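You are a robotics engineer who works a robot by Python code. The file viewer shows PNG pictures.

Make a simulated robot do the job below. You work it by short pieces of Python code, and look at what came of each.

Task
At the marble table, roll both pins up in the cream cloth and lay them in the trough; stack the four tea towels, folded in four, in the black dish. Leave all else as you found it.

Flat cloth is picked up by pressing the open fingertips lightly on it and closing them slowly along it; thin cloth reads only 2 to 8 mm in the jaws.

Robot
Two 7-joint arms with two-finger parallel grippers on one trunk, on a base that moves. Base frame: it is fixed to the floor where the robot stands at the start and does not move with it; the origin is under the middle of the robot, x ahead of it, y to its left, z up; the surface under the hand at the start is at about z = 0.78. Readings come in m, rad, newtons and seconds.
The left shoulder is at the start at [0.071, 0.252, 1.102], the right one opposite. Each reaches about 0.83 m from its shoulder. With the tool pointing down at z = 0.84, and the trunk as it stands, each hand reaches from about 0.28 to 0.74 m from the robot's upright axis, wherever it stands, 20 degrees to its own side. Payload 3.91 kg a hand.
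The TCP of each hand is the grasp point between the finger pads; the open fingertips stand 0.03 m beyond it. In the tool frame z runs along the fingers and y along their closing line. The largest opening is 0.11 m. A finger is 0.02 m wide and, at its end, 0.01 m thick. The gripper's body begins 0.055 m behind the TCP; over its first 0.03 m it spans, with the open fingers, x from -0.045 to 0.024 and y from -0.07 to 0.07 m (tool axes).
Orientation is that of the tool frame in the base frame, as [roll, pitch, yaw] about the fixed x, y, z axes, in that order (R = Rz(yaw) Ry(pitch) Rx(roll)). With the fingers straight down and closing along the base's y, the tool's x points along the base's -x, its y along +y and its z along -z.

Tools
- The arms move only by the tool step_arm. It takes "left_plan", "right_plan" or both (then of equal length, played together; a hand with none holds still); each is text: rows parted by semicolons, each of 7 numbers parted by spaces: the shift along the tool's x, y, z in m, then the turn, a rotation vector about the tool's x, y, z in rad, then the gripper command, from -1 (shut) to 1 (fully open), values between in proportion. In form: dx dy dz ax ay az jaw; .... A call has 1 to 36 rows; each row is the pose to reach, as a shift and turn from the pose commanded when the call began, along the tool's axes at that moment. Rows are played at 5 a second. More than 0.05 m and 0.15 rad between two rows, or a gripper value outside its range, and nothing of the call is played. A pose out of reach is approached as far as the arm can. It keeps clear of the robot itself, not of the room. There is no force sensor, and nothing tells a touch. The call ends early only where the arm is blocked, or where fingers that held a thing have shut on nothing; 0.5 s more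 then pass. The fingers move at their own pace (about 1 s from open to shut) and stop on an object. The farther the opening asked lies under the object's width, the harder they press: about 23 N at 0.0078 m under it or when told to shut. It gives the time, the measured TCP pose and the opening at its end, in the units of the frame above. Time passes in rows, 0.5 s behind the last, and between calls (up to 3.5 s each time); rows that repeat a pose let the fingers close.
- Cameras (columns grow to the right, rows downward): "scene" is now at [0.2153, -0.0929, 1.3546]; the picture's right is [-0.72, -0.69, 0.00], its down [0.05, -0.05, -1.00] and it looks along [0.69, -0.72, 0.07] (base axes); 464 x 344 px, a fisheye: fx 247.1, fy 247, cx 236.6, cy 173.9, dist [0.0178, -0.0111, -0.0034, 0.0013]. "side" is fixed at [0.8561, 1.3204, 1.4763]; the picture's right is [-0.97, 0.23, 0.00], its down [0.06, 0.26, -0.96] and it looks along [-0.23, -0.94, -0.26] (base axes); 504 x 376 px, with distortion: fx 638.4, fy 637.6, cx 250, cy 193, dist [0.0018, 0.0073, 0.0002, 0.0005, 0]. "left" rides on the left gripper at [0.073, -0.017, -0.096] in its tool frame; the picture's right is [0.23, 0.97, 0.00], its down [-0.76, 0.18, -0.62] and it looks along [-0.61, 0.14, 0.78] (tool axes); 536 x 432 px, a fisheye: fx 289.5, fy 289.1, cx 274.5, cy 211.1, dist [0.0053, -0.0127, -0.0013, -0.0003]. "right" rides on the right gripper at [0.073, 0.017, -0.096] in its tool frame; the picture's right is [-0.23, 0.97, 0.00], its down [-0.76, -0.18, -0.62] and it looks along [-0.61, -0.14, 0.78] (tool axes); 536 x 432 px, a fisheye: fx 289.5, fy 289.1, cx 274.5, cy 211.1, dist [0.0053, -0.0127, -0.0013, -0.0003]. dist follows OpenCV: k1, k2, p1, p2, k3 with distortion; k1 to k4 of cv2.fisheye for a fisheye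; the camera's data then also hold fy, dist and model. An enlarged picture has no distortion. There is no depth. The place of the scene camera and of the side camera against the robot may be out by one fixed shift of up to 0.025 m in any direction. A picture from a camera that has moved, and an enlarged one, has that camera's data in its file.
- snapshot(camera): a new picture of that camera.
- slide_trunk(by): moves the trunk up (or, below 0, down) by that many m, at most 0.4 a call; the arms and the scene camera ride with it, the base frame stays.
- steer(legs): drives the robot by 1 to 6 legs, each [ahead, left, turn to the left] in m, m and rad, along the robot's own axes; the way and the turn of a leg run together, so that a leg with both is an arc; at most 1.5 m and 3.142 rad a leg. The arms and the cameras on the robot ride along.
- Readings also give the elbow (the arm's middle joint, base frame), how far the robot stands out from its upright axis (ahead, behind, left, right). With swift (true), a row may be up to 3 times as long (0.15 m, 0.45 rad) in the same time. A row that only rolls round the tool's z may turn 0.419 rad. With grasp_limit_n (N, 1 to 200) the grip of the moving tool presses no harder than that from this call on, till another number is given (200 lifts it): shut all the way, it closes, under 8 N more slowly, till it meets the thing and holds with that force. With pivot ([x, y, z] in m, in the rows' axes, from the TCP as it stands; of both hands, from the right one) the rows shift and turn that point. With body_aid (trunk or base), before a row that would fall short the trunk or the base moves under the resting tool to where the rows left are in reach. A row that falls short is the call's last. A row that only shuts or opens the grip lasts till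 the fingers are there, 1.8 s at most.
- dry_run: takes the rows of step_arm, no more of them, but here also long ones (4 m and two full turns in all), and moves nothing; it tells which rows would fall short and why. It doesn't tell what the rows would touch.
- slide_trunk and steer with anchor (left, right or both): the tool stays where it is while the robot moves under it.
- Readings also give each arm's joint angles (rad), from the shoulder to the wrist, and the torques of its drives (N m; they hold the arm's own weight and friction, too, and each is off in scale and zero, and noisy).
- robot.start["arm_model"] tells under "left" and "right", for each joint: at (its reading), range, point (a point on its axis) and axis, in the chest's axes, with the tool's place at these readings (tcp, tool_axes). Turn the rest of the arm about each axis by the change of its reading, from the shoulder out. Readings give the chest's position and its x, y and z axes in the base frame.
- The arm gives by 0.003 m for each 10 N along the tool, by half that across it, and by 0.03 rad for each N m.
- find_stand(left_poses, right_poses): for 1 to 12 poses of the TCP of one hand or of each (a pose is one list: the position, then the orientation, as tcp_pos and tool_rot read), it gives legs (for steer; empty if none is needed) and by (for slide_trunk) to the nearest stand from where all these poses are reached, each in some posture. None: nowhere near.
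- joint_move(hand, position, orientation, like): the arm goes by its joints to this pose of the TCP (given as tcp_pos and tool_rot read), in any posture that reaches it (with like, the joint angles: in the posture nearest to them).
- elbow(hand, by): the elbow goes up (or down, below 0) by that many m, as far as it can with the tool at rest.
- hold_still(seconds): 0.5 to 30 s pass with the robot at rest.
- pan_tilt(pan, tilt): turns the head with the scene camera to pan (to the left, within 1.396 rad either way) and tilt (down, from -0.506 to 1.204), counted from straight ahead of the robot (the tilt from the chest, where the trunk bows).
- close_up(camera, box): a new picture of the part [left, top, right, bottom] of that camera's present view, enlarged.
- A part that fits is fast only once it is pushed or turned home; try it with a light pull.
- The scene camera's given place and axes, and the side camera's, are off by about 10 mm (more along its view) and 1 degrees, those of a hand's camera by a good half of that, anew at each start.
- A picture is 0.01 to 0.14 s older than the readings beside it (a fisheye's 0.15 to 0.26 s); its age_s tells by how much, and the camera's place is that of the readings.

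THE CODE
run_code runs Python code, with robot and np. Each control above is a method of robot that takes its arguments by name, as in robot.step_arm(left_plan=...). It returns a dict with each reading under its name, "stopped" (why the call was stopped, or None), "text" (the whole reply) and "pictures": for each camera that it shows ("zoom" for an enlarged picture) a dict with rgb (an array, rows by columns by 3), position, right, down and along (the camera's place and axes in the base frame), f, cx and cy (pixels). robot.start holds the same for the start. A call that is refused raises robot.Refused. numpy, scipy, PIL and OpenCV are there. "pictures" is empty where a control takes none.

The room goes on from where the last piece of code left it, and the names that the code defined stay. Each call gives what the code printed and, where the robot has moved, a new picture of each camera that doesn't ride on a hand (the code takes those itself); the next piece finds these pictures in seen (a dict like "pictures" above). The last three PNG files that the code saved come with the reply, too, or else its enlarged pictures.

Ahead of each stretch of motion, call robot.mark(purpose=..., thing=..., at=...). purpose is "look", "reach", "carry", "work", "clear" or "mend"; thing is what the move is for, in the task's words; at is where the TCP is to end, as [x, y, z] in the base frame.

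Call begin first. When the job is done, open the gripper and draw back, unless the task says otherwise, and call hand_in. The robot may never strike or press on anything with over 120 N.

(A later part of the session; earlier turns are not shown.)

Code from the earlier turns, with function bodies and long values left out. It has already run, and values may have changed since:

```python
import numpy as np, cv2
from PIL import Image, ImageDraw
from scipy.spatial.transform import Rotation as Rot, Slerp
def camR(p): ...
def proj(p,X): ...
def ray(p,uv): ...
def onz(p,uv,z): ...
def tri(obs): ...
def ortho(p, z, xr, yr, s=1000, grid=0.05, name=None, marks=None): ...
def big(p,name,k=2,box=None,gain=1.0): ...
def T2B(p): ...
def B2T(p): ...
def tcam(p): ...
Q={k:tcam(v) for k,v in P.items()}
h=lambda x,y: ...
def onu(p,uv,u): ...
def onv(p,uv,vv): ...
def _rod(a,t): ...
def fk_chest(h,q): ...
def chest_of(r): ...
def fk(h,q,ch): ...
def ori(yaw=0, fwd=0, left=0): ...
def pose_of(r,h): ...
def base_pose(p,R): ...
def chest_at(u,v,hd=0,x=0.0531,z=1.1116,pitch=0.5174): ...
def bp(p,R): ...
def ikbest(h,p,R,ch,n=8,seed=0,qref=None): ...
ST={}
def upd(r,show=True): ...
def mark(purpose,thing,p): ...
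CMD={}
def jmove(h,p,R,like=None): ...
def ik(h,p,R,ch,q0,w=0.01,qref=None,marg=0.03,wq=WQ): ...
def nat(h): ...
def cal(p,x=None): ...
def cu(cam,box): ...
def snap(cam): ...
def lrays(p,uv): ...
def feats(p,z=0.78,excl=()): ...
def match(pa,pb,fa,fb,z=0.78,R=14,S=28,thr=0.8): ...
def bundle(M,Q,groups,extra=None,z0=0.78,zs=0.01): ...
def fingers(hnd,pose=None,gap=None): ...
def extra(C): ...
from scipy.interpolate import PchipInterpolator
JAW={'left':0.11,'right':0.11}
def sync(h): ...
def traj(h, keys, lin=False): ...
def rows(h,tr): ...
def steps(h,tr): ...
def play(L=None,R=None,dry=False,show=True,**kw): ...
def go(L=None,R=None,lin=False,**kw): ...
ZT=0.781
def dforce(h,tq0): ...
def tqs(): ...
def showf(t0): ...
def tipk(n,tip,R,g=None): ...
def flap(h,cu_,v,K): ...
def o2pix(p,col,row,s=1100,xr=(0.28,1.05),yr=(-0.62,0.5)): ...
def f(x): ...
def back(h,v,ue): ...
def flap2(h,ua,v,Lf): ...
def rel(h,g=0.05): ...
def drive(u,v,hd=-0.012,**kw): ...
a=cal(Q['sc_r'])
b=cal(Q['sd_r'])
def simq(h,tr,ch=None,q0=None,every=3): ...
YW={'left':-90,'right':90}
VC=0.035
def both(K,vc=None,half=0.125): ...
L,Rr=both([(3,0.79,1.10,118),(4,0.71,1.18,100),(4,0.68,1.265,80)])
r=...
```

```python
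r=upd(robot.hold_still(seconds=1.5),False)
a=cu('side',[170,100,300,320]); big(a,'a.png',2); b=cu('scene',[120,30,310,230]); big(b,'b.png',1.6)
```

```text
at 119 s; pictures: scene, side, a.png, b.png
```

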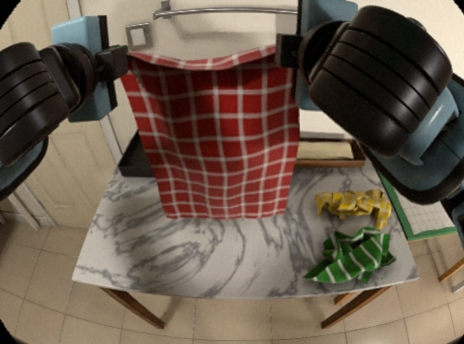

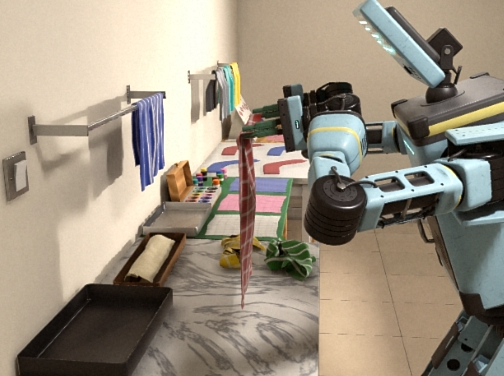

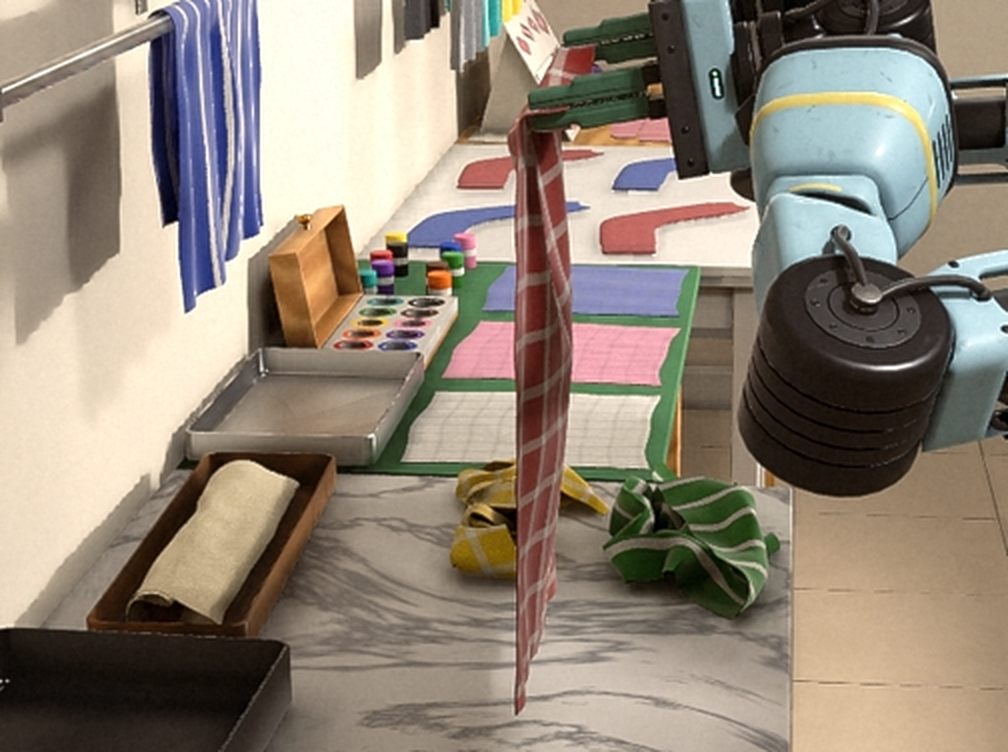

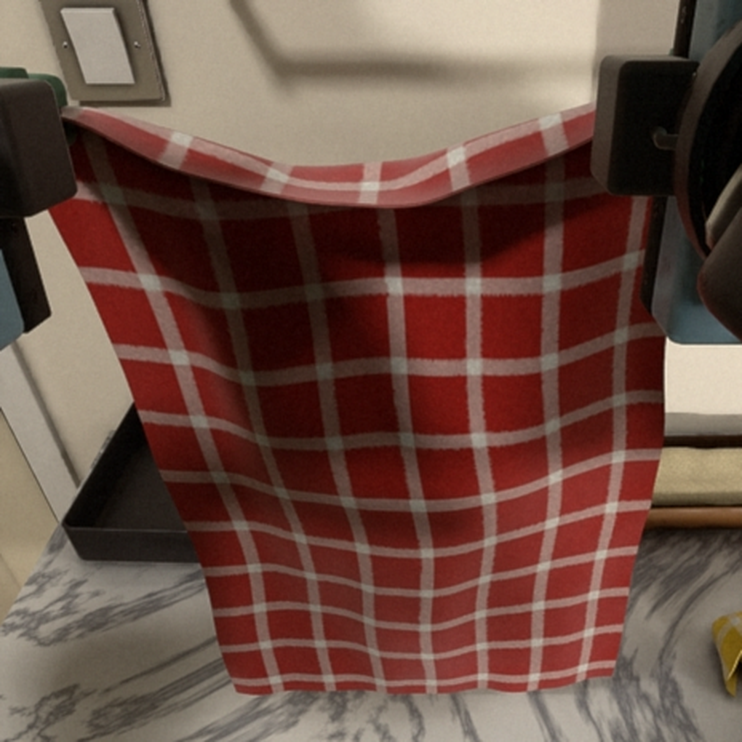

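```python
print(tri([(cal(a),h(520,714)),(cal(b),np.array([236,693])/1.6)]))
print(tri([(cal(a),h(555,595)),(cal(b),np.array([614,677])/1.6)]))
print([onu(cal(b),np.array(q)/1.6,0.5) for q in [(65,113),(165,165),(270,192),(370,204),(461,192),(557,160),(592,145)]])
```

```text
(array([0.519, 0.173, 0.85 ]), [0.0043, 0.0043])
(array([ 0.532, -0.128,  0.824]), [0.0105, 0.0105])
[array([0.5  , 0.151, 1.261]), array([0.5  , 0.118, 1.242]), array([0.5  , 0.077, 1.231]), array([0.5  , 0.036, 1.226]), array([ 0.5  , -0.003,  1.231]), array([ 0.5  , -0.042,  1.243]), array([ 0.5  , -0.056,  1.249])]
at 119 s; pictures: none, as the robot has not moved
```

```python
VC=0.037
L,Rr=both([(7,0.455,1.215,52),(2,0.466,1.19,48),(5,0.575,1.09,38),(5,0.68,0.995,30)],half=0.1285)
go(L,Rr,dry=True)
mark('work','red tea towel',[0.665,0.037,1.02])
r=go(L,Rr)
ortho(cal(cu('scene',[130,120,320,290])),ZT,(0.35,0.75),(-0.2,0.3),s=1500,name='b.png')
big(cu('side',[150,200,290,350]),'a.png',1.4)
```

```text
19 rows {'left': (np.float64(0.034), 0.093), 'right': (np.float64(0.034), 0.093)}
every row is in reach
t 122.8 stopped: None base [-0.012  0.02  -0.008] chest [0.014 0.021 1.205] pitch 0.346
  left [0.6646, 0.1665, 1.0215] z [ 0.5    0.005 -0.866] y [ 0.866 -0.005  0.5  ] gap 0.0021 q [ 1.79  0.43 -1.4   1.31  1.02 -1.33 -0.67] elb [0.349 0.38  1.163]
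  right [0.665, -0.0897, 1.0216] z [ 0.5    0.007 -0.866] y [-0.866  0.008 -0.5  ] gap 0.0021 q [ 1.8   0.31 -1.41  1.23  1.02 -1.32 -0.64] elb [ 0.353 -0.31   1.165]
   left err mm [-0.4  1.   0.5] rot [ 0.007 -0.    -0.002] tq [23.44  0.4   5.46  3.11 -0.28  0.11  0.04]
   right err mm [0.  1.8 0.6] rot [ 0.01  -0.    -0.004] tq [20.09  0.55  7.8   1.09 -0.49  0.32  0.03]
at 124 s; pictures: scene, side, b.png, a.png
```

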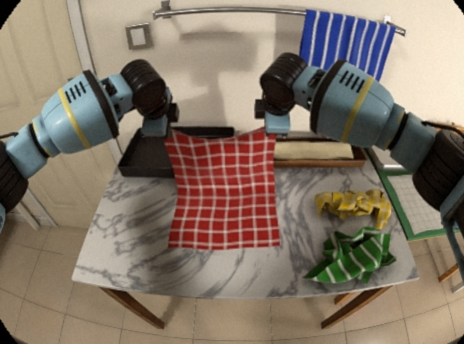

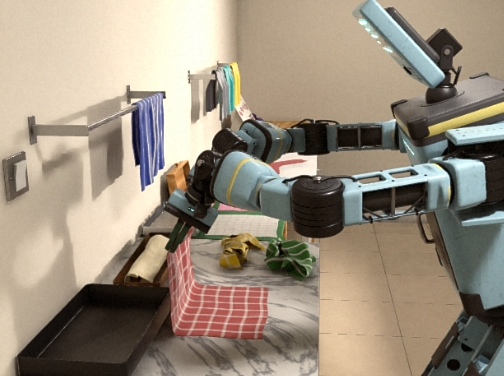

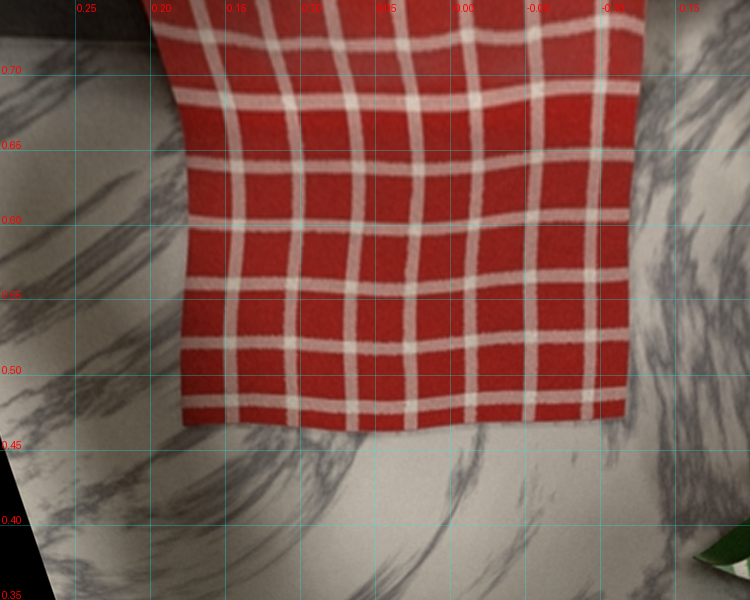

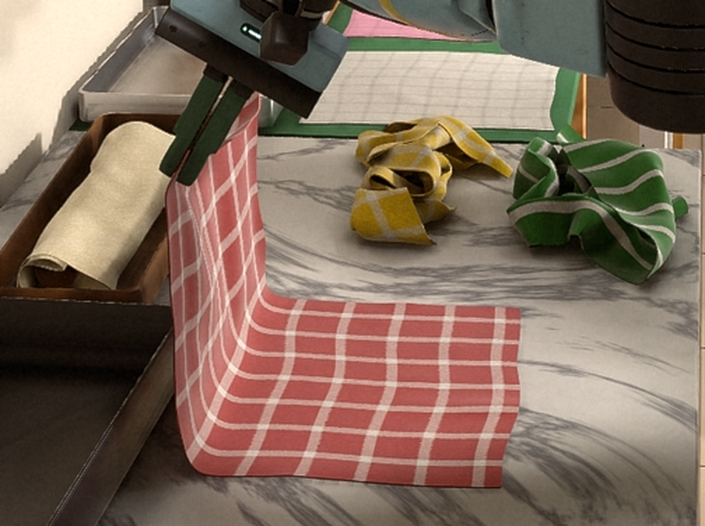

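```python
def two(K,l,r_):
    # K rows: n, du, z, fwd, blend ; l, r_: final tip places (u,v)
    out=[]
    for hh,e in (('left',l),('right',r_)):
        out.append([tipk(n,[e[0]+du,e[1],z],ori(YW[hh],fw)) for n,du,z,fw in K])
    return out
L,Rr=two([(4,0.135,0.945,36),(5,0.055,0.865,44),(4,0.008,0.812,46)],(0.494,0.1635),(0.501,-0.101))
mark('work','red tea towel',L[-1][1])
r=go(L,Rr)
ortho(cal(cu('scene',[130,150,320,290])),ZT+0.003,(0.40,0.75),(-0.2,0.3),s=1500,name='b.png')
big(cu('side',[160,260,290,350]),'a.png',1.5)
Image.fromarray(np.hstack([snap('left')['rgb'],snap('right')['rgb']])).save('c.png')
```

```text
t 127.0 stopped: None base [-0.012  0.02  -0.008] chest [0.013 0.021 1.206] pitch 0.343
  left [0.4797, 0.1654, 0.8334] z [ 0.717  0.001 -0.697] y [0.697 0.001 0.717] gap 0.0021 q [ 1.32  0.67 -1.63  1.98  0.14 -1.31  0.02] elb [0.267 0.454 1.042]
  right [0.4866, -0.0975, 0.8331] z [ 0.721  0.002 -0.693] y [-0.693  0.008 -0.721] gap 0.0021 q [ 1.37  0.57 -1.68  1.91  0.17 -1.32  0.05] elb [ 0.28  -0.388  1.043]
   left err mm [-0.7  1.9  0.6] rot [-0.     0.003  0.002] tq [16.07  1.64  4.81  6.08 -0.43 -0.11 -0.07]
   right err mm [-0.8  3.5  0.3] rot [ 0.007 -0.002 -0.004] tq [14.75  0.75  7.64  3.01 -0.64  0.04 -0.08]
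at 127 s; pictures: scene, side, b.png, a.png, c.png
```

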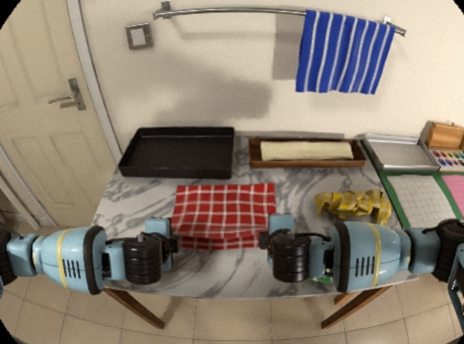

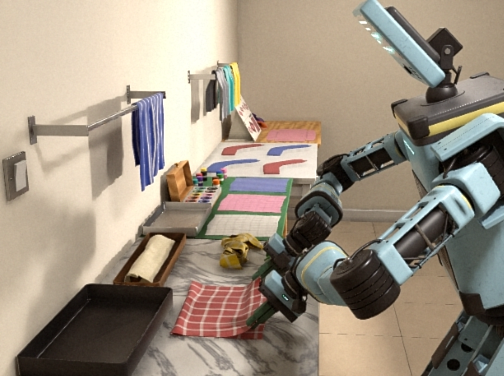

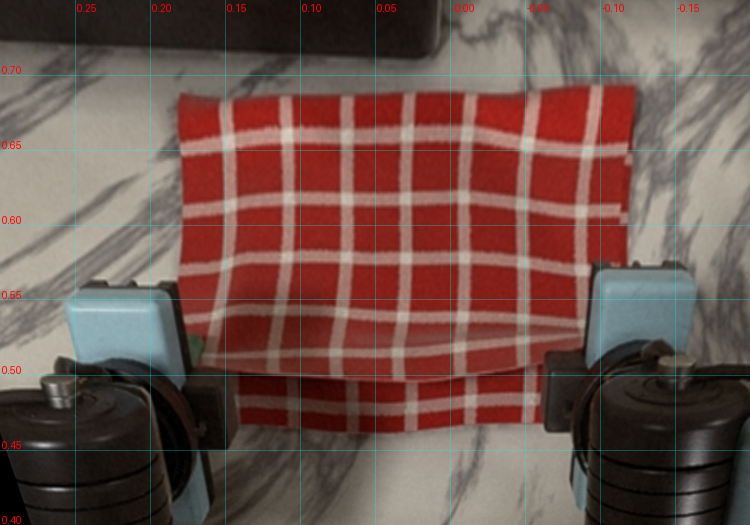

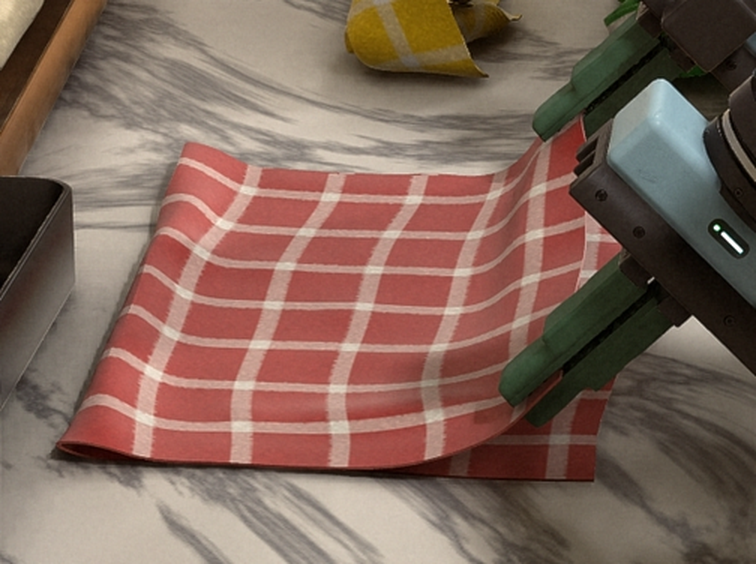

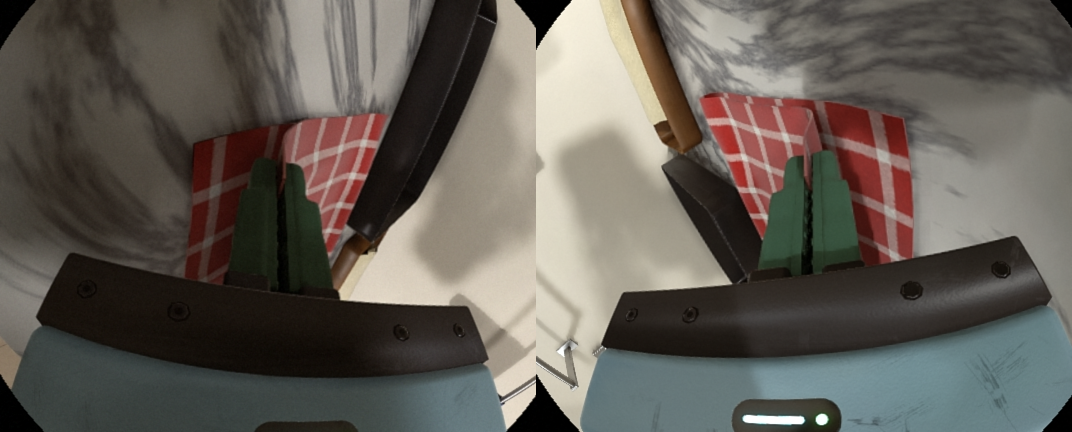

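```python
src15='''
def resync(hs=('left','right'),k=0.6):
    for h in hs:
        p,R=CMD[h]; e=Rot.from_matrix(ST[h][1]@R.T).as_rotvec()
        CMD[h]=(ST[h][0].copy(),Rot.from_rotvec(e*k).as_matrix()@R)
def release(h,g=0.03,back=0.045,n=3):
    p,R=CMD[h]; up=R[:,1] if R[2,1]>0 else -R[:,1]
    return [(1,p+up*0.006,None,0.013),(1,p+up*0.012-R[:,2]*0.006,None,0.024),(n,p+up*0.012-R[:,2]*back,None,g)]
'''
open('h.py','a').write(src15); exec(src15)
resync()
L,Rr=two([(4,0.0,0.794,46)],(0.494,0.1655),(0.501,-0.100))
r=go(L,Rr,show=False)
mark('clear','red tea towel',[0.44,0.165,0.86])
r=go(release('left'),release('right'))
ortho(cal(cu('scene',[130,150,320,290])),ZT+0.003,(0.40,0.75),(-0.2,0.3),s=1500,name='b.png')
big(cu('side',[160,260,290,350]),'a.png',1.5)
```

```text
t 130.0 stopped: None base [-0.012  0.02  -0.008] chest [0.013 0.02  1.206] pitch 0.343
  left [0.4486, 0.1655, 0.8548] z [ 0.721  0.003 -0.693] y [ 0.693 -0.004  0.721] gap 0.0283 q [ 1.32  0.71 -1.64  2.12  0.13 -1.42  0.04] elb [0.262 0.464 1.046]
  right [0.4559, -0.0997, 0.8544] z [ 0.721  0.004 -0.693] y [-0.693  0.007 -0.721] gap 0.0309 q [ 1.38  0.61 -1.68  2.05  0.17 -1.42  0.07] elb [ 0.275 -0.4    1.048]
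   left err mm [0.2 0.  0.1] rot [ 0.005 -0.002 -0.   ] tq [15.05  1.05  4.57  6.39 -0.44 -0.14 -0.04]
   right err mm [ 0.5  0.3 -0.3] rot [ 0.008 -0.002 -0.002] tq [13.5   1.35  7.31  3.77 -0.64  0.01 -0.04]
at 130 s; pictures: scene, side, b.png, a.png
```

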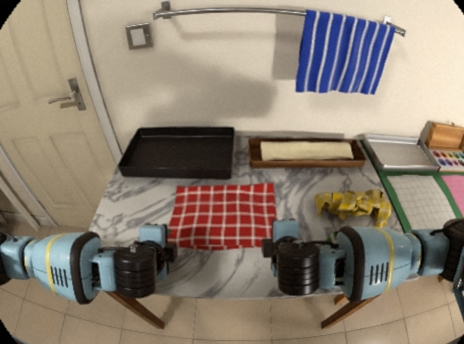

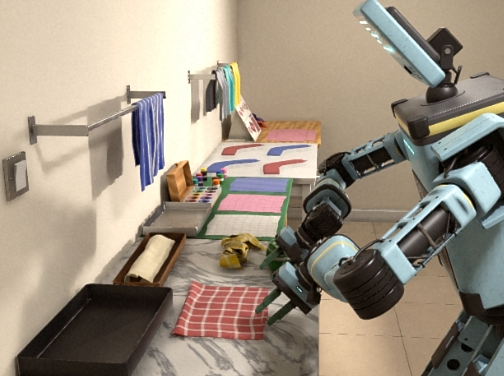

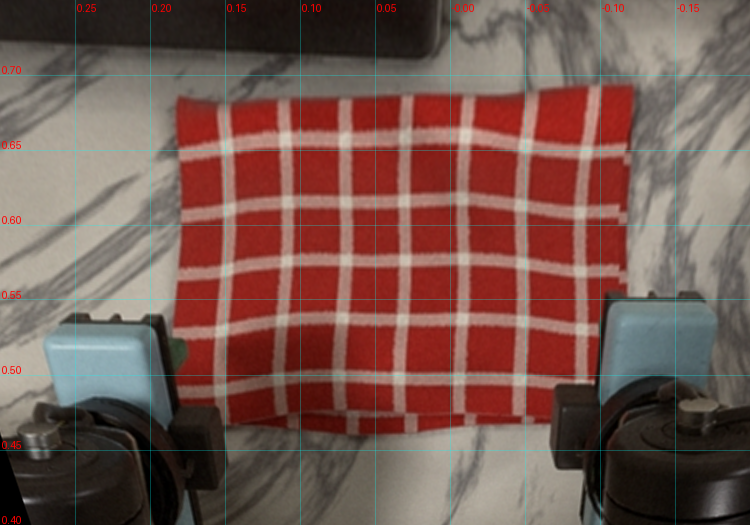

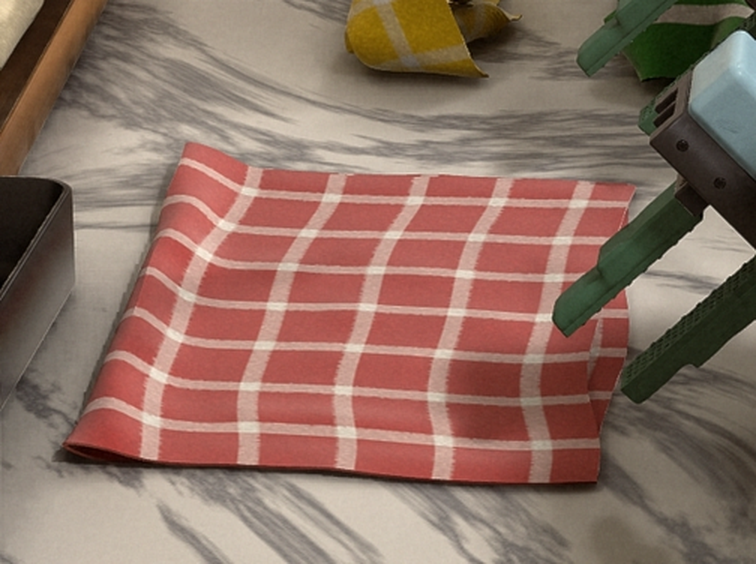

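```python
mark('reach','red tea towel',[0.655,0.031,0.85])
r=drive(0.14,0.10); resync()
RL=ori(-179,-4); RR=ori(1,14)
L=[tipk(5,[0.64,0.19,0.86],ori(-118,28),0.05),tipk(9,[0.652,0.032,0.825],RL,0.075)]
Rr=[tipk(5,[0.56,-0.03,0.86],ori(62,34),0.05),tipk(9,[0.497,0.03,0.825],RR,0.075)]
go(L,Rr,dry=True)
simq('left',traj('left',L),every=7); simq('right',traj('right',Rr),every=7);
```

```text
t 131.8 stopped: None base [ 0.141  0.1   -0.01 ] chest [0.166 0.1   1.206] pitch 0.343
  left [0.6016, 0.2457, 0.8542] z [ 0.721  0.005 -0.693] y [ 0.693 -0.002  0.721] gap 0.0283 q [ 1.32  0.71 -1.64  2.12  0.13 -1.42  0.04] elb [0.413 0.543 1.046]
  right [0.6093, -0.0196, 0.8541] z [ 0.719  0.007 -0.695] y [-0.695  0.005 -0.719] gap 0.0309 q [ 1.38  0.61 -1.68  2.05  0.17 -1.42  0.07] elb [ 0.429 -0.32   1.048]
14 rows {'left': (np.float64(0.023), 0.149), 'right': (np.float64(0.019), 0.138)}
every row is in reach
left 6 [ 1.62  0.42 -1.63  1.81  0.88 -1.41 -0.8 ] e 0.0 0.0 elb [0.49 0.46 1.11] wr [0.56 0.16 1.06]
left 13 [ 1.61 -0.1  -1.59  0.95  1.38 -1.44 -2.05] e 0.0 0.0 elb [0.5  0.28 1.1 ] wr [0.67 0.03 1.04]
right 6 [ 1.22  0.65 -1.41  2.3   0.45 -1.68  0.61] e 0.0 0.0 elb [ 0.4  -0.33  1.02] wr [ 0.43 -0.03  1.05]
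right 13 [ 0.97  0.4  -1.18  2.15  0.53 -1.89  1.31] e 0.0 0.0 elb [ 0.38 -0.26  0.95] wr [0.44 0.03 1.04]
at 132 s; pictures: scene, side
```

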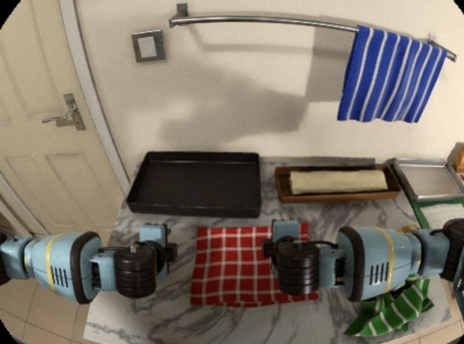

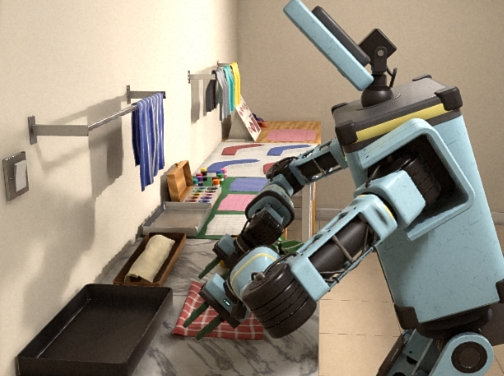

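```python
L=[tipk(5,[0.64,0.19,0.86],ori(-118,28),0.05),tipk(10,[0.652,0.032,0.82],RL,0.075)]
Rr=[tipk(5,[0.56,-0.03,0.86],ori(62,34),0.05),tipk(10,[0.497,0.03,0.82],RR,0.075)]
r=go(L,Rr); resync()
ia=ortho(cal(snap('left')),ZT+0.003,(0.42,0.74),(-0.14,0.2),s=1600,grid=0.02,marks=fingers('left'))
ib=ortho(cal(snap('right')),ZT+0.003,(0.42,0.74),(-0.14,0.2),s=1600,grid=0.02,marks=fingers('right'))
Image.fromarray(np.hstack([np.array(ia),np.array(ib)])).save('a.png')
```

```text
t 135.6 stopped: None base [ 0.141  0.1   -0.01 ] chest [0.166 0.1   1.206] pitch 0.343
  left [0.6545, 0.0318, 0.8492] z [-0.07   0.006 -0.998] y [ 0.02  -1.    -0.008] gap 0.0754 q [ 1.61 -0.11 -1.61  0.93  1.39 -1.43 -2.06] elb [0.499 0.282 1.101]
  right [0.4895, 0.0297, 0.8494] z [ 0.239  0.004 -0.971] y [-0.019  1.    -0.001] gap 0.0759 q [ 0.96  0.4  -1.18  2.15  0.52 -1.87  1.3 ] elb [ 0.374 -0.258  0.947]
   left err mm [ 0.4 -0.2 -0.7] rot [0.006 0.    0.003] tq [22.02 -2.79  4.2   3.68  0.13 -0.13  0.09]
   right err mm [-0.2 -0.3  0.3] rot [0.004 0.003 0.002] tq [11.15 -0.51  5.34  5.22 -0.22  0.12 -0.06]
at 136 s; pictures: scene, side, a.png
```

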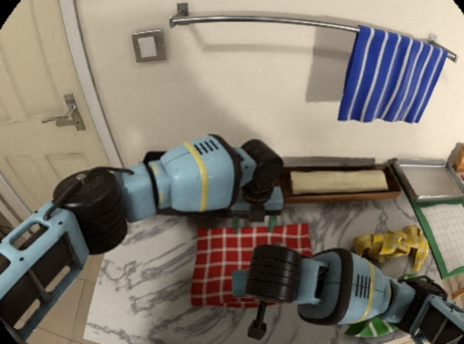

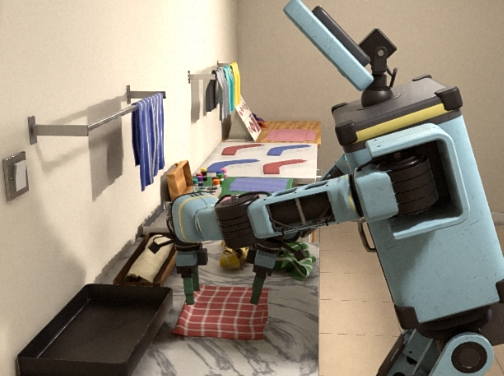

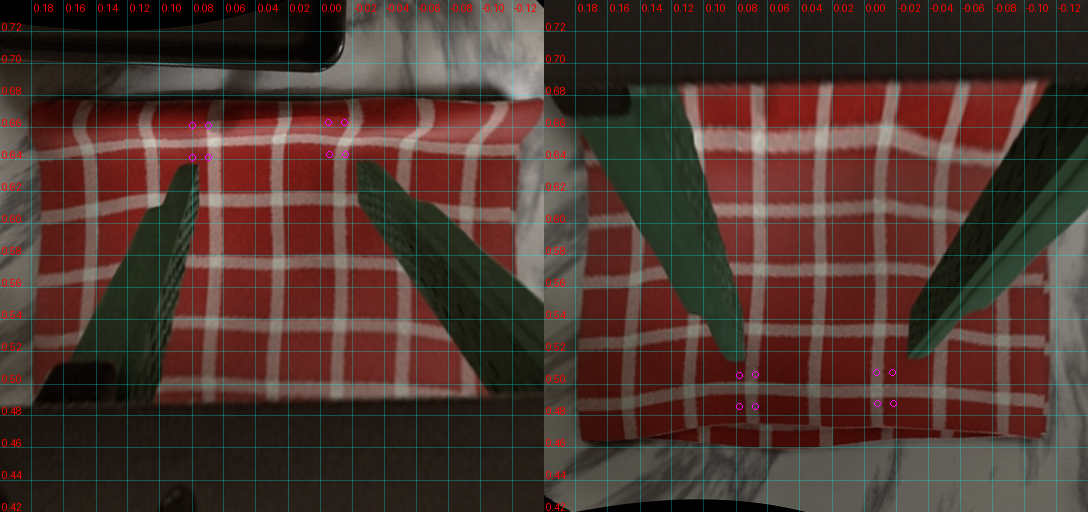

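```python
t0=tqs()
RL=ori(-180.5,-4); RR=ori(-0.5,14)
mark('work','red tea towel',[0.654,0.027,0.8135])
L=[(2,[0.654,0.027,0.822],RL,0.075),(2,[0.654,0.027,0.8135])]
Rr=[(2,[0.490,0.031,0.819],RR,0.075),(2,[0.490,0.031,0.810])]
r=go(L,Rr); showf(t0)
r=go([(6,None,None,0.045)],[(6,None,None,0.045)],lin=True,show=False)
Image.fromarray(np.hstack([snap('left')['rgb'],snap('right')['rgb']])).save('c.png')
big(cu('side',[160,260,290,350]),'a.png',1.5)
```

```text
t 136.9 stopped: None base [ 0.141  0.1   -0.01 ] chest [0.165 0.1   1.206] pitch 0.342
  left [0.6536, 0.027, 0.8165] z [-0.069 -0.    -0.998] y [-0.008 -1.     0.001] gap 0.0754 q [ 1.56 -0.16 -1.62  0.82  1.36 -1.37 -2.14] elb [0.489 0.267 1.085]
  right [0.4901, 0.0314, 0.813] z [ 0.243 -0.005 -0.97 ] y [ 0.012  1.    -0.002] gap 0.0733 q [ 0.91  0.4  -1.21  2.07  0.45 -1.78  1.31] elb [ 0.36  -0.258  0.937]
   left err mm [-0.4 -0.   3. ] rot [ 0.    -0.001  0.   ] tq [19.35 -3.09  2.96  3.51  0.17 -0.04  0.03]
   right err mm [0.1 0.4 3. ] rot [-0.004 -0.002 -0.004] tq [ 8.66 -0.71  3.7   3.63  0.19  0.34  0.04]
force {'left': array([-1. ,  2.2,  6.7]), 'right': array([-0.4, -3.1,  8.2])}
at 140 s; pictures: scene, side, c.png, a.png
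```

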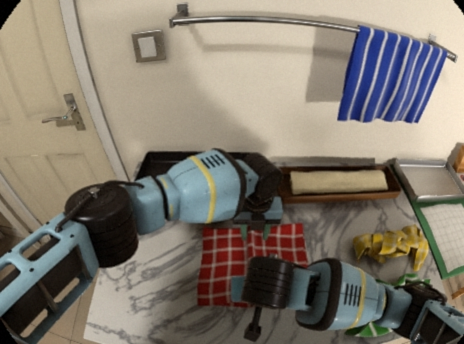

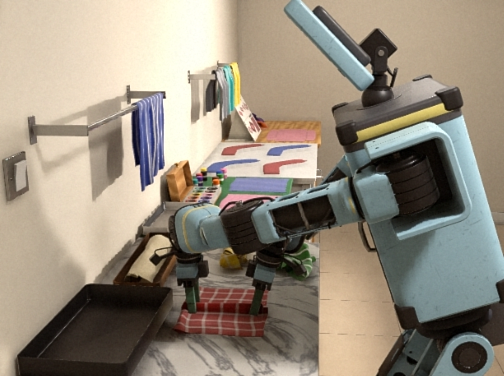

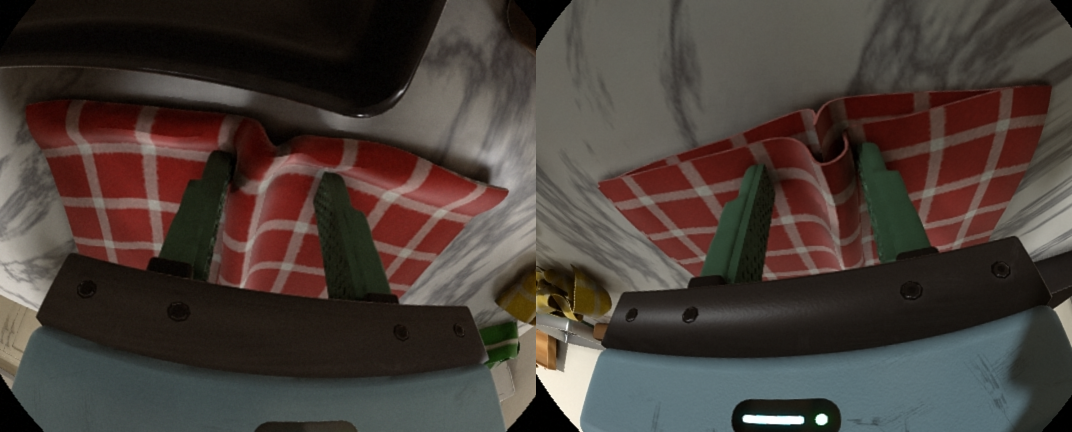

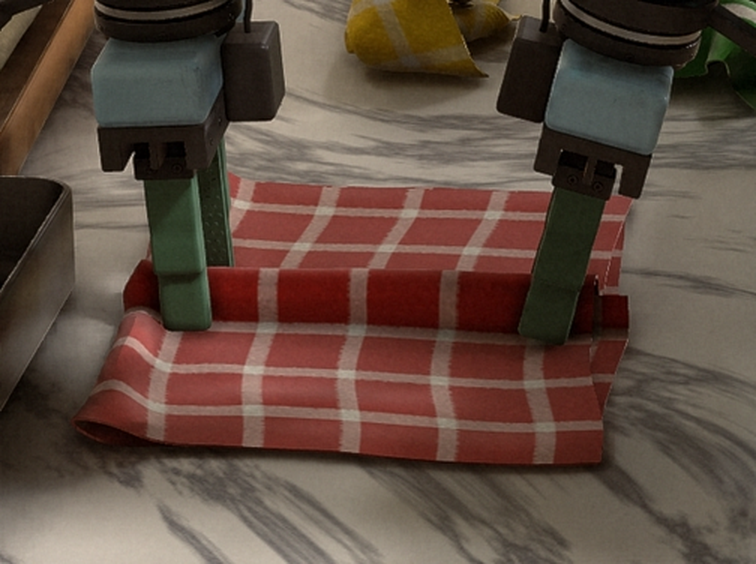

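```python
L=[(6,[0.654,0.027,0.8145],None,0.015),(1,None,None,0.0),(1,)]
Rr=[(6,[0.490,0.031,0.811],None,0.015),(1,None,None,0.0),(1,)]
r=go(L,Rr,lin=True)
Image.fromarray(np.hstack([cu('left',[170,60,390,280])['rgb'],cu('right',[160,60,380,280])['rgb']])).save('c.png')
big(cu('side',[160,260,290,350]),'a.png',1.5)
```

```text
t 147.3 stopped: None base [ 0.141  0.1   -0.01 ] chest [0.166 0.1   1.206] pitch 0.342
  left [0.6539, 0.027, 0.8164] z [-0.07  -0.005 -0.998] y [-0.012 -1.     0.006] gap 0.006 q [ 1.55 -0.16 -1.62  0.82  1.36 -1.37 -2.14] elb [0.489 0.267 1.084]
  right [0.4907, 0.0314, 0.8137] z [ 0.249 -0.002 -0.968] y [0.014 1.    0.002] gap 0.0081 q [ 0.92  0.41 -1.22  2.08  0.45 -1.78  1.32] elb [ 0.362 -0.261  0.94 ]
   left err mm [-0.1 -0.   1.9] rot [-0.005  0.    -0.003] tq [20.49 -3.65  3.39  3.19  0.13 -0.04  0.01]
   right err mm [0.7 0.4 2.7] rot [-0.001 -0.008 -0.005] tq [ 8.2  -0.27  3.51  3.93  0.39  0.01  0.  ]
at 147 s; pictures: scene, side, c.png, a.png
```

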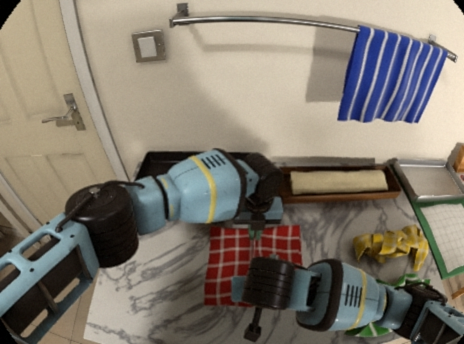

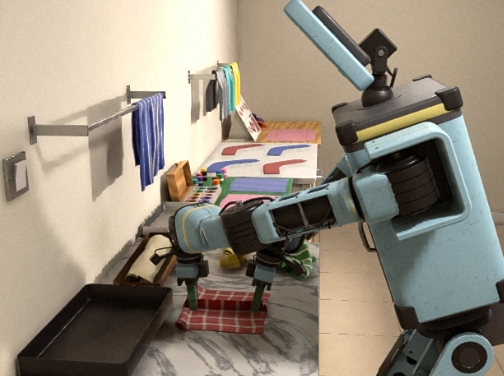

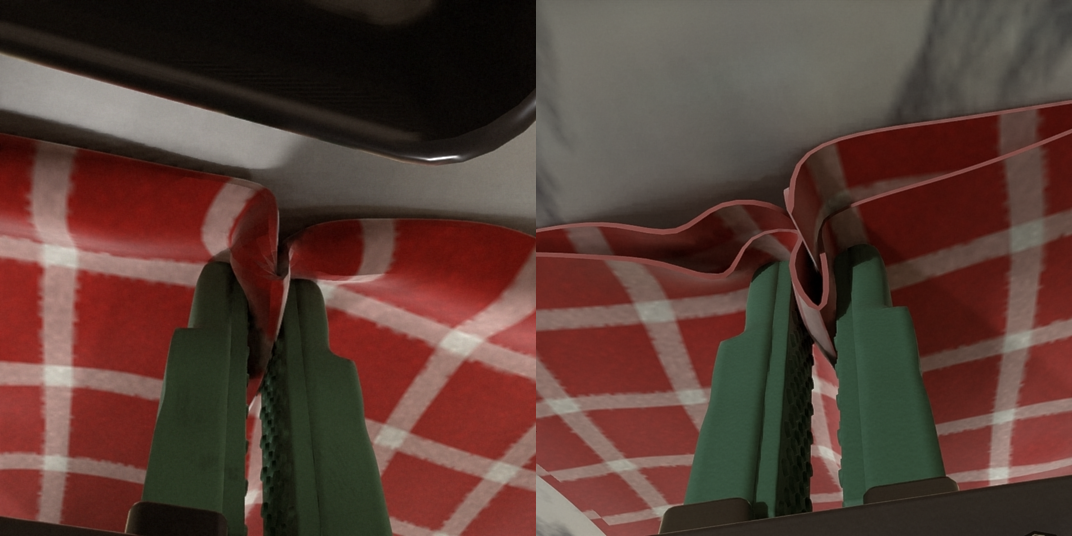

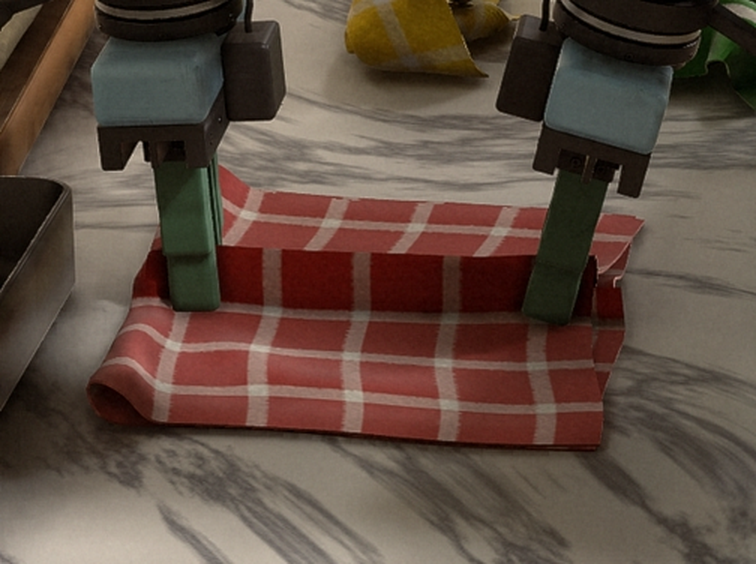

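```python
src16='''
PAIR={}
def tip_of(h): p,R=CMD[h]; return p+0.03*R[:,2]
def pair_set():
    c=(tip_of('left')+tip_of('right'))/2
    PAIR.update(c=c,a=np.zeros(2),rel={h:(CMD[h][0]-c,CMD[h][1]) for h in ['left','right']})
def pair_go(keys,**kw):
    # keys: n, centre, yaw (deg, since pair_set), forward lean (deg)
    ts=np.cumsum([0]+[k[0] for k in keys]); Y=np.array([np.r_[PAIR['c'],PAIR['a']]]+[np.r_[k[1],k[2],k[3]] for k in keys])
    Yi=PchipInterpolator(ts,Y)(np.arange(1,ts[-1]+1)) if len(keys)>1 else np.linspace(Y[0],Y[1],ts[-1]+1)[1:]
    T={}
    for h in ['left','right']:
        d,R0=PAIR['rel'][h]; T[h]=[]
        for y in Yi:
            Rp=Rot.from_euler('y',-y[4],degrees=True).as_matrix()@Rot.from_euler('z',y[3],degrees=True).as_matrix()
            T[h].append((y[:3]+Rp@d,Rp@R0,JAW[h]))
    r=play(T['left'],T['right'],**kw)
    if not kw.get('dry'): PAIR['c']=Yi[-1,:3]; PAIR['a']=Yi[-1,3:]
    return r
'''
open('h.py','a').write(src16); exec(src16)
pair_set(); c=PAIR['c']; print(c)
K=[(6,c+[0,0.005,0.11],5,0),(6,c+[0.02,0.05,0.185],45,3),(7,c+[0.06,0.085,0.19],88,18)]
pair_go(K,dry=True)
mark('carry','red tea towel',K[-1][1])
r=pair_go(K)
big(cu('side',[150,210,270,330]),'a.png',1.5)
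big(cu('scene',[150,130,310,270]),'b.png',1.5)
```

```text
[0.575 0.029 0.783]
19 rows {'left': (np.float64(0.025), 0.145), 'right': (np.float64(0.021), 0.145)}
every row is in reach
t 152.3 stopped: None base [ 0.141  0.1   -0.01 ] chest [0.166 0.1   1.207] pitch 0.341
  left [0.6288, 0.1932, 1.0053] z [ 0.306 -0.075 -0.949] y [ 0.95  -0.042  0.31 ] gap 0.0034 q [ 1.77  0.56 -1.45  1.95  1.18 -1.52 -0.25] elb [0.483 0.502 1.162]
  right [0.6203, 0.0295, 0.9979] z [ 0.309  0.247 -0.919] y [-0.951  0.051 -0.306] gap 0.0044 q [ 1.62  0.56 -1.32  1.97  1.13 -1.43 -0.21] elb [ 0.468 -0.308  1.123]
   left err mm [-0.6 -0.1  0.9] rot [-0.005 -0.    -0.   ] tq [18.86  1.7   5.91  1.96 -0.23 -0.38 -0.01]
   right err mm [-1.  -0.1 -0.2] rot [ 0.007  0.    -0.006] tq [15.89  1.69  8.46  0.96 -0.36 -0.16 -0.06]
at 153 s; pictures: scene, side, a.png, b.png
```

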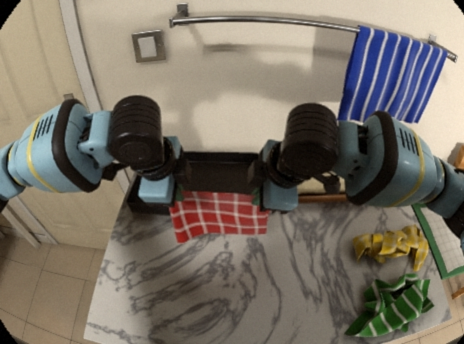

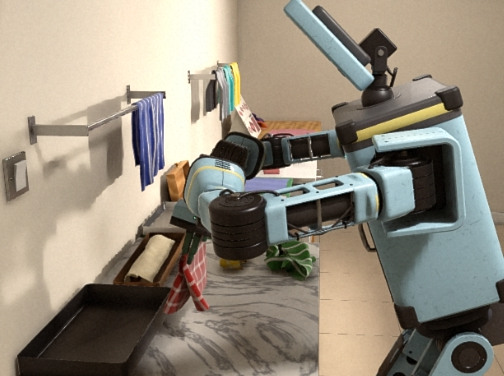

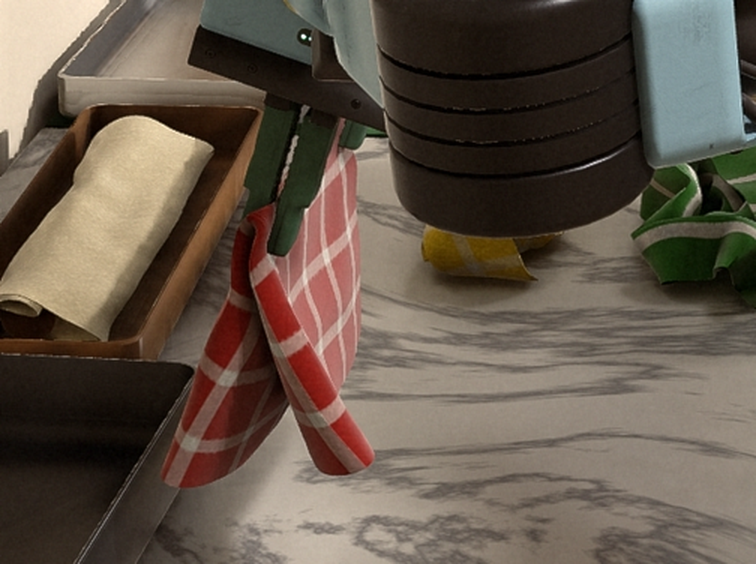

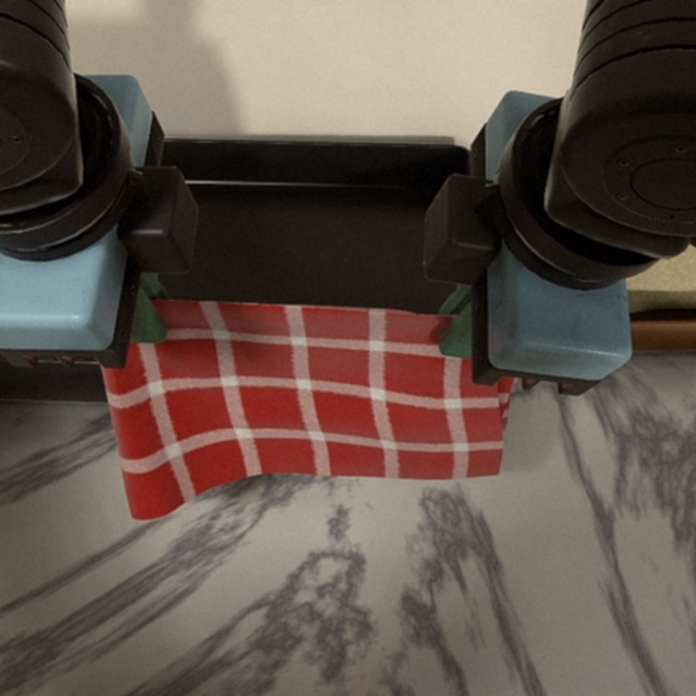

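```python
mark('carry','red tea towel',[0.89,0.205,0.94])
r=drive(0.16,0.19); resync(k=0.5); pair_set(); c=PAIR['c']; print(c, tip_of('left')-tip_of('right'))
K=[(5,[0.80,0.205,0.965],0,18),(5,[0.915,0.205,0.925],0,28)]
pair_go(K,dry=True)
r=pair_go(K)
big(cu('side',[30,230,190,376]),'a.png',1.5)
big(cu('scene',[140,120,330,240]),'b.png',1.6)
```

```text
t 154.9 stopped: None base [ 0.158  0.186 -0.008] chest [0.184 0.189 1.206] pitch 0.341
  left [0.6465, 0.282, 1.005] z [ 0.306 -0.076 -0.949] y [ 0.95  -0.042  0.31 ] gap 0.0034 q [ 1.77  0.57 -1.45  1.95  1.19 -1.52 -0.25] elb [0.501 0.59  1.161]
  right [0.638, 0.1182, 0.9978] z [ 0.308  0.247 -0.919] y [-0.951  0.049 -0.306] gap 0.0044 q [ 1.62  0.56 -1.32  1.97  1.13 -1.43 -0.21] elb [ 0.485 -0.22   1.123]
[0.651 0.203 0.973] [0.008 0.154 0.006]
10 rows {'left': (np.float64(0.03), 0.075), 'right': (np.float64(0.031), 0.075)}
every row is in reach
t 157.7 stopped: None base [ 0.158  0.186 -0.008] chest [0.184 0.188 1.206] pitch 0.341
  left [0.896, 0.2834, 0.9505] z [ 0.717 -0.074 -0.693] y [ 0.693 -0.039  0.72 ] gap 0.0034 q [ 1.67  0.26 -1.5   1.04  0.73 -0.89 -0.58] elb [0.526 0.495 1.123]
  right [0.8917, 0.1193, 0.9409] z [ 0.699  0.247 -0.671] y [-0.701  0.049 -0.712] gap 0.0044 q [ 1.58  0.23 -1.37  1.    0.8  -0.76 -0.68] elb [ 0.514 -0.114  1.099]
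   left err mm [ 0.2 -1.  -0.1] rot [-0.003 -0.001  0.001] tq [25.5   0.61  5.01  3.02 -0.34  0.03 -0.02]
   right err mm [ 0.1 -1.2  0.6] rot [ 0.004  0.007 -0.001] tq [20.4   0.71  7.01  2.05 -0.52  0.49  0.01]
at 159 s; pictures: scene, side, a.png, b.png
```

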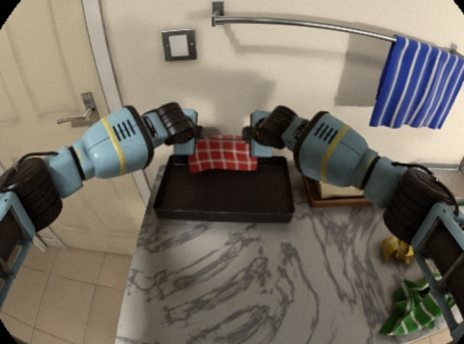

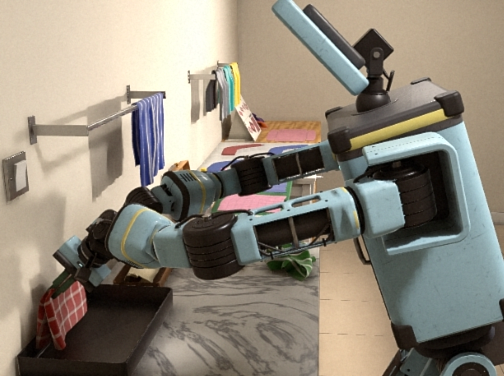

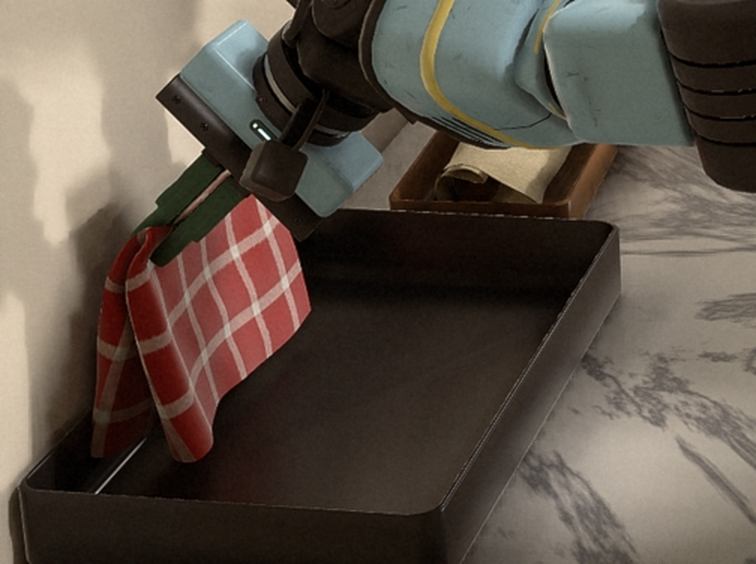

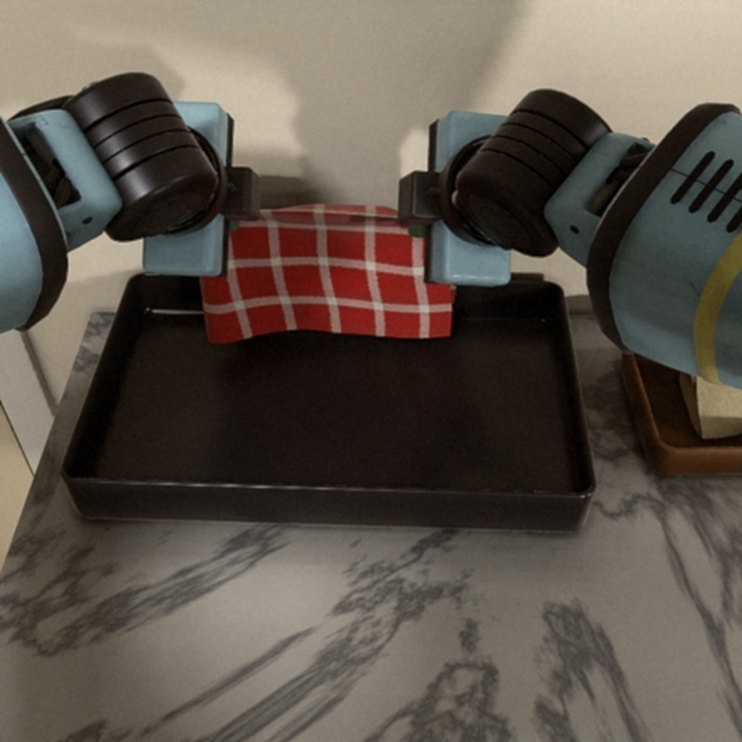

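```python
a=cal(cu('side',[30,230,190,376]))
print([onv(a,np.array(q)/1.5,v) for q,v in [((190,462),0.315),((100,457),0.315),((310,315),0.10)]])
K=[(2,[0.912,0.205,0.900],0,27),(3,[0.878,0.205,0.886],0,25)]
r=pair_go(K,show=False); print(r['stopped'])
big(cu('side',[30,270,150,376]),'a.png',1.5)
```

```text
[array([0.896, 0.315, 0.809]), array([0.948, 0.315, 0.81 ]), array([0.899, 0.1  , 0.796])]
None
at 163 s; pictures: scene, side, a.png
```

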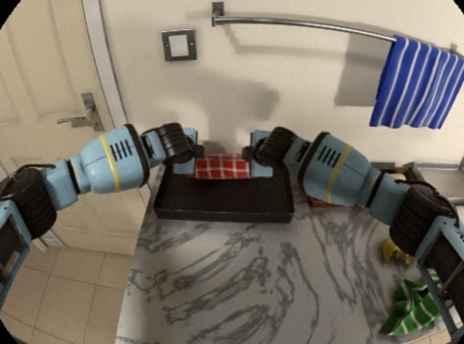

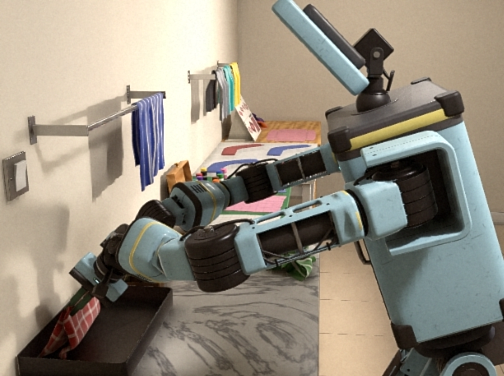

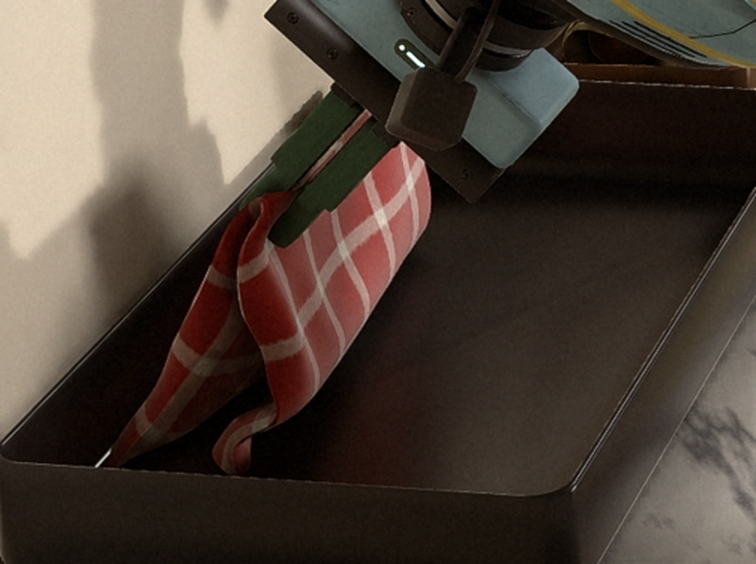

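```python
K=[(3,[0.845,0.205,0.872],0,22),(3,[0.818,0.205,0.838],0,20)]
r=pair_go(K,show=False); print(r['stopped'])
big(cu('side',[30,270,170,376]),'a.png',1.5)
Image.fromarray(np.hstack([snap('left')['rgb'],snap('right')['rgb']])).save('c.png')
```

```text
None
at 165 s; pictures: scene, side, a.png, c.png
```

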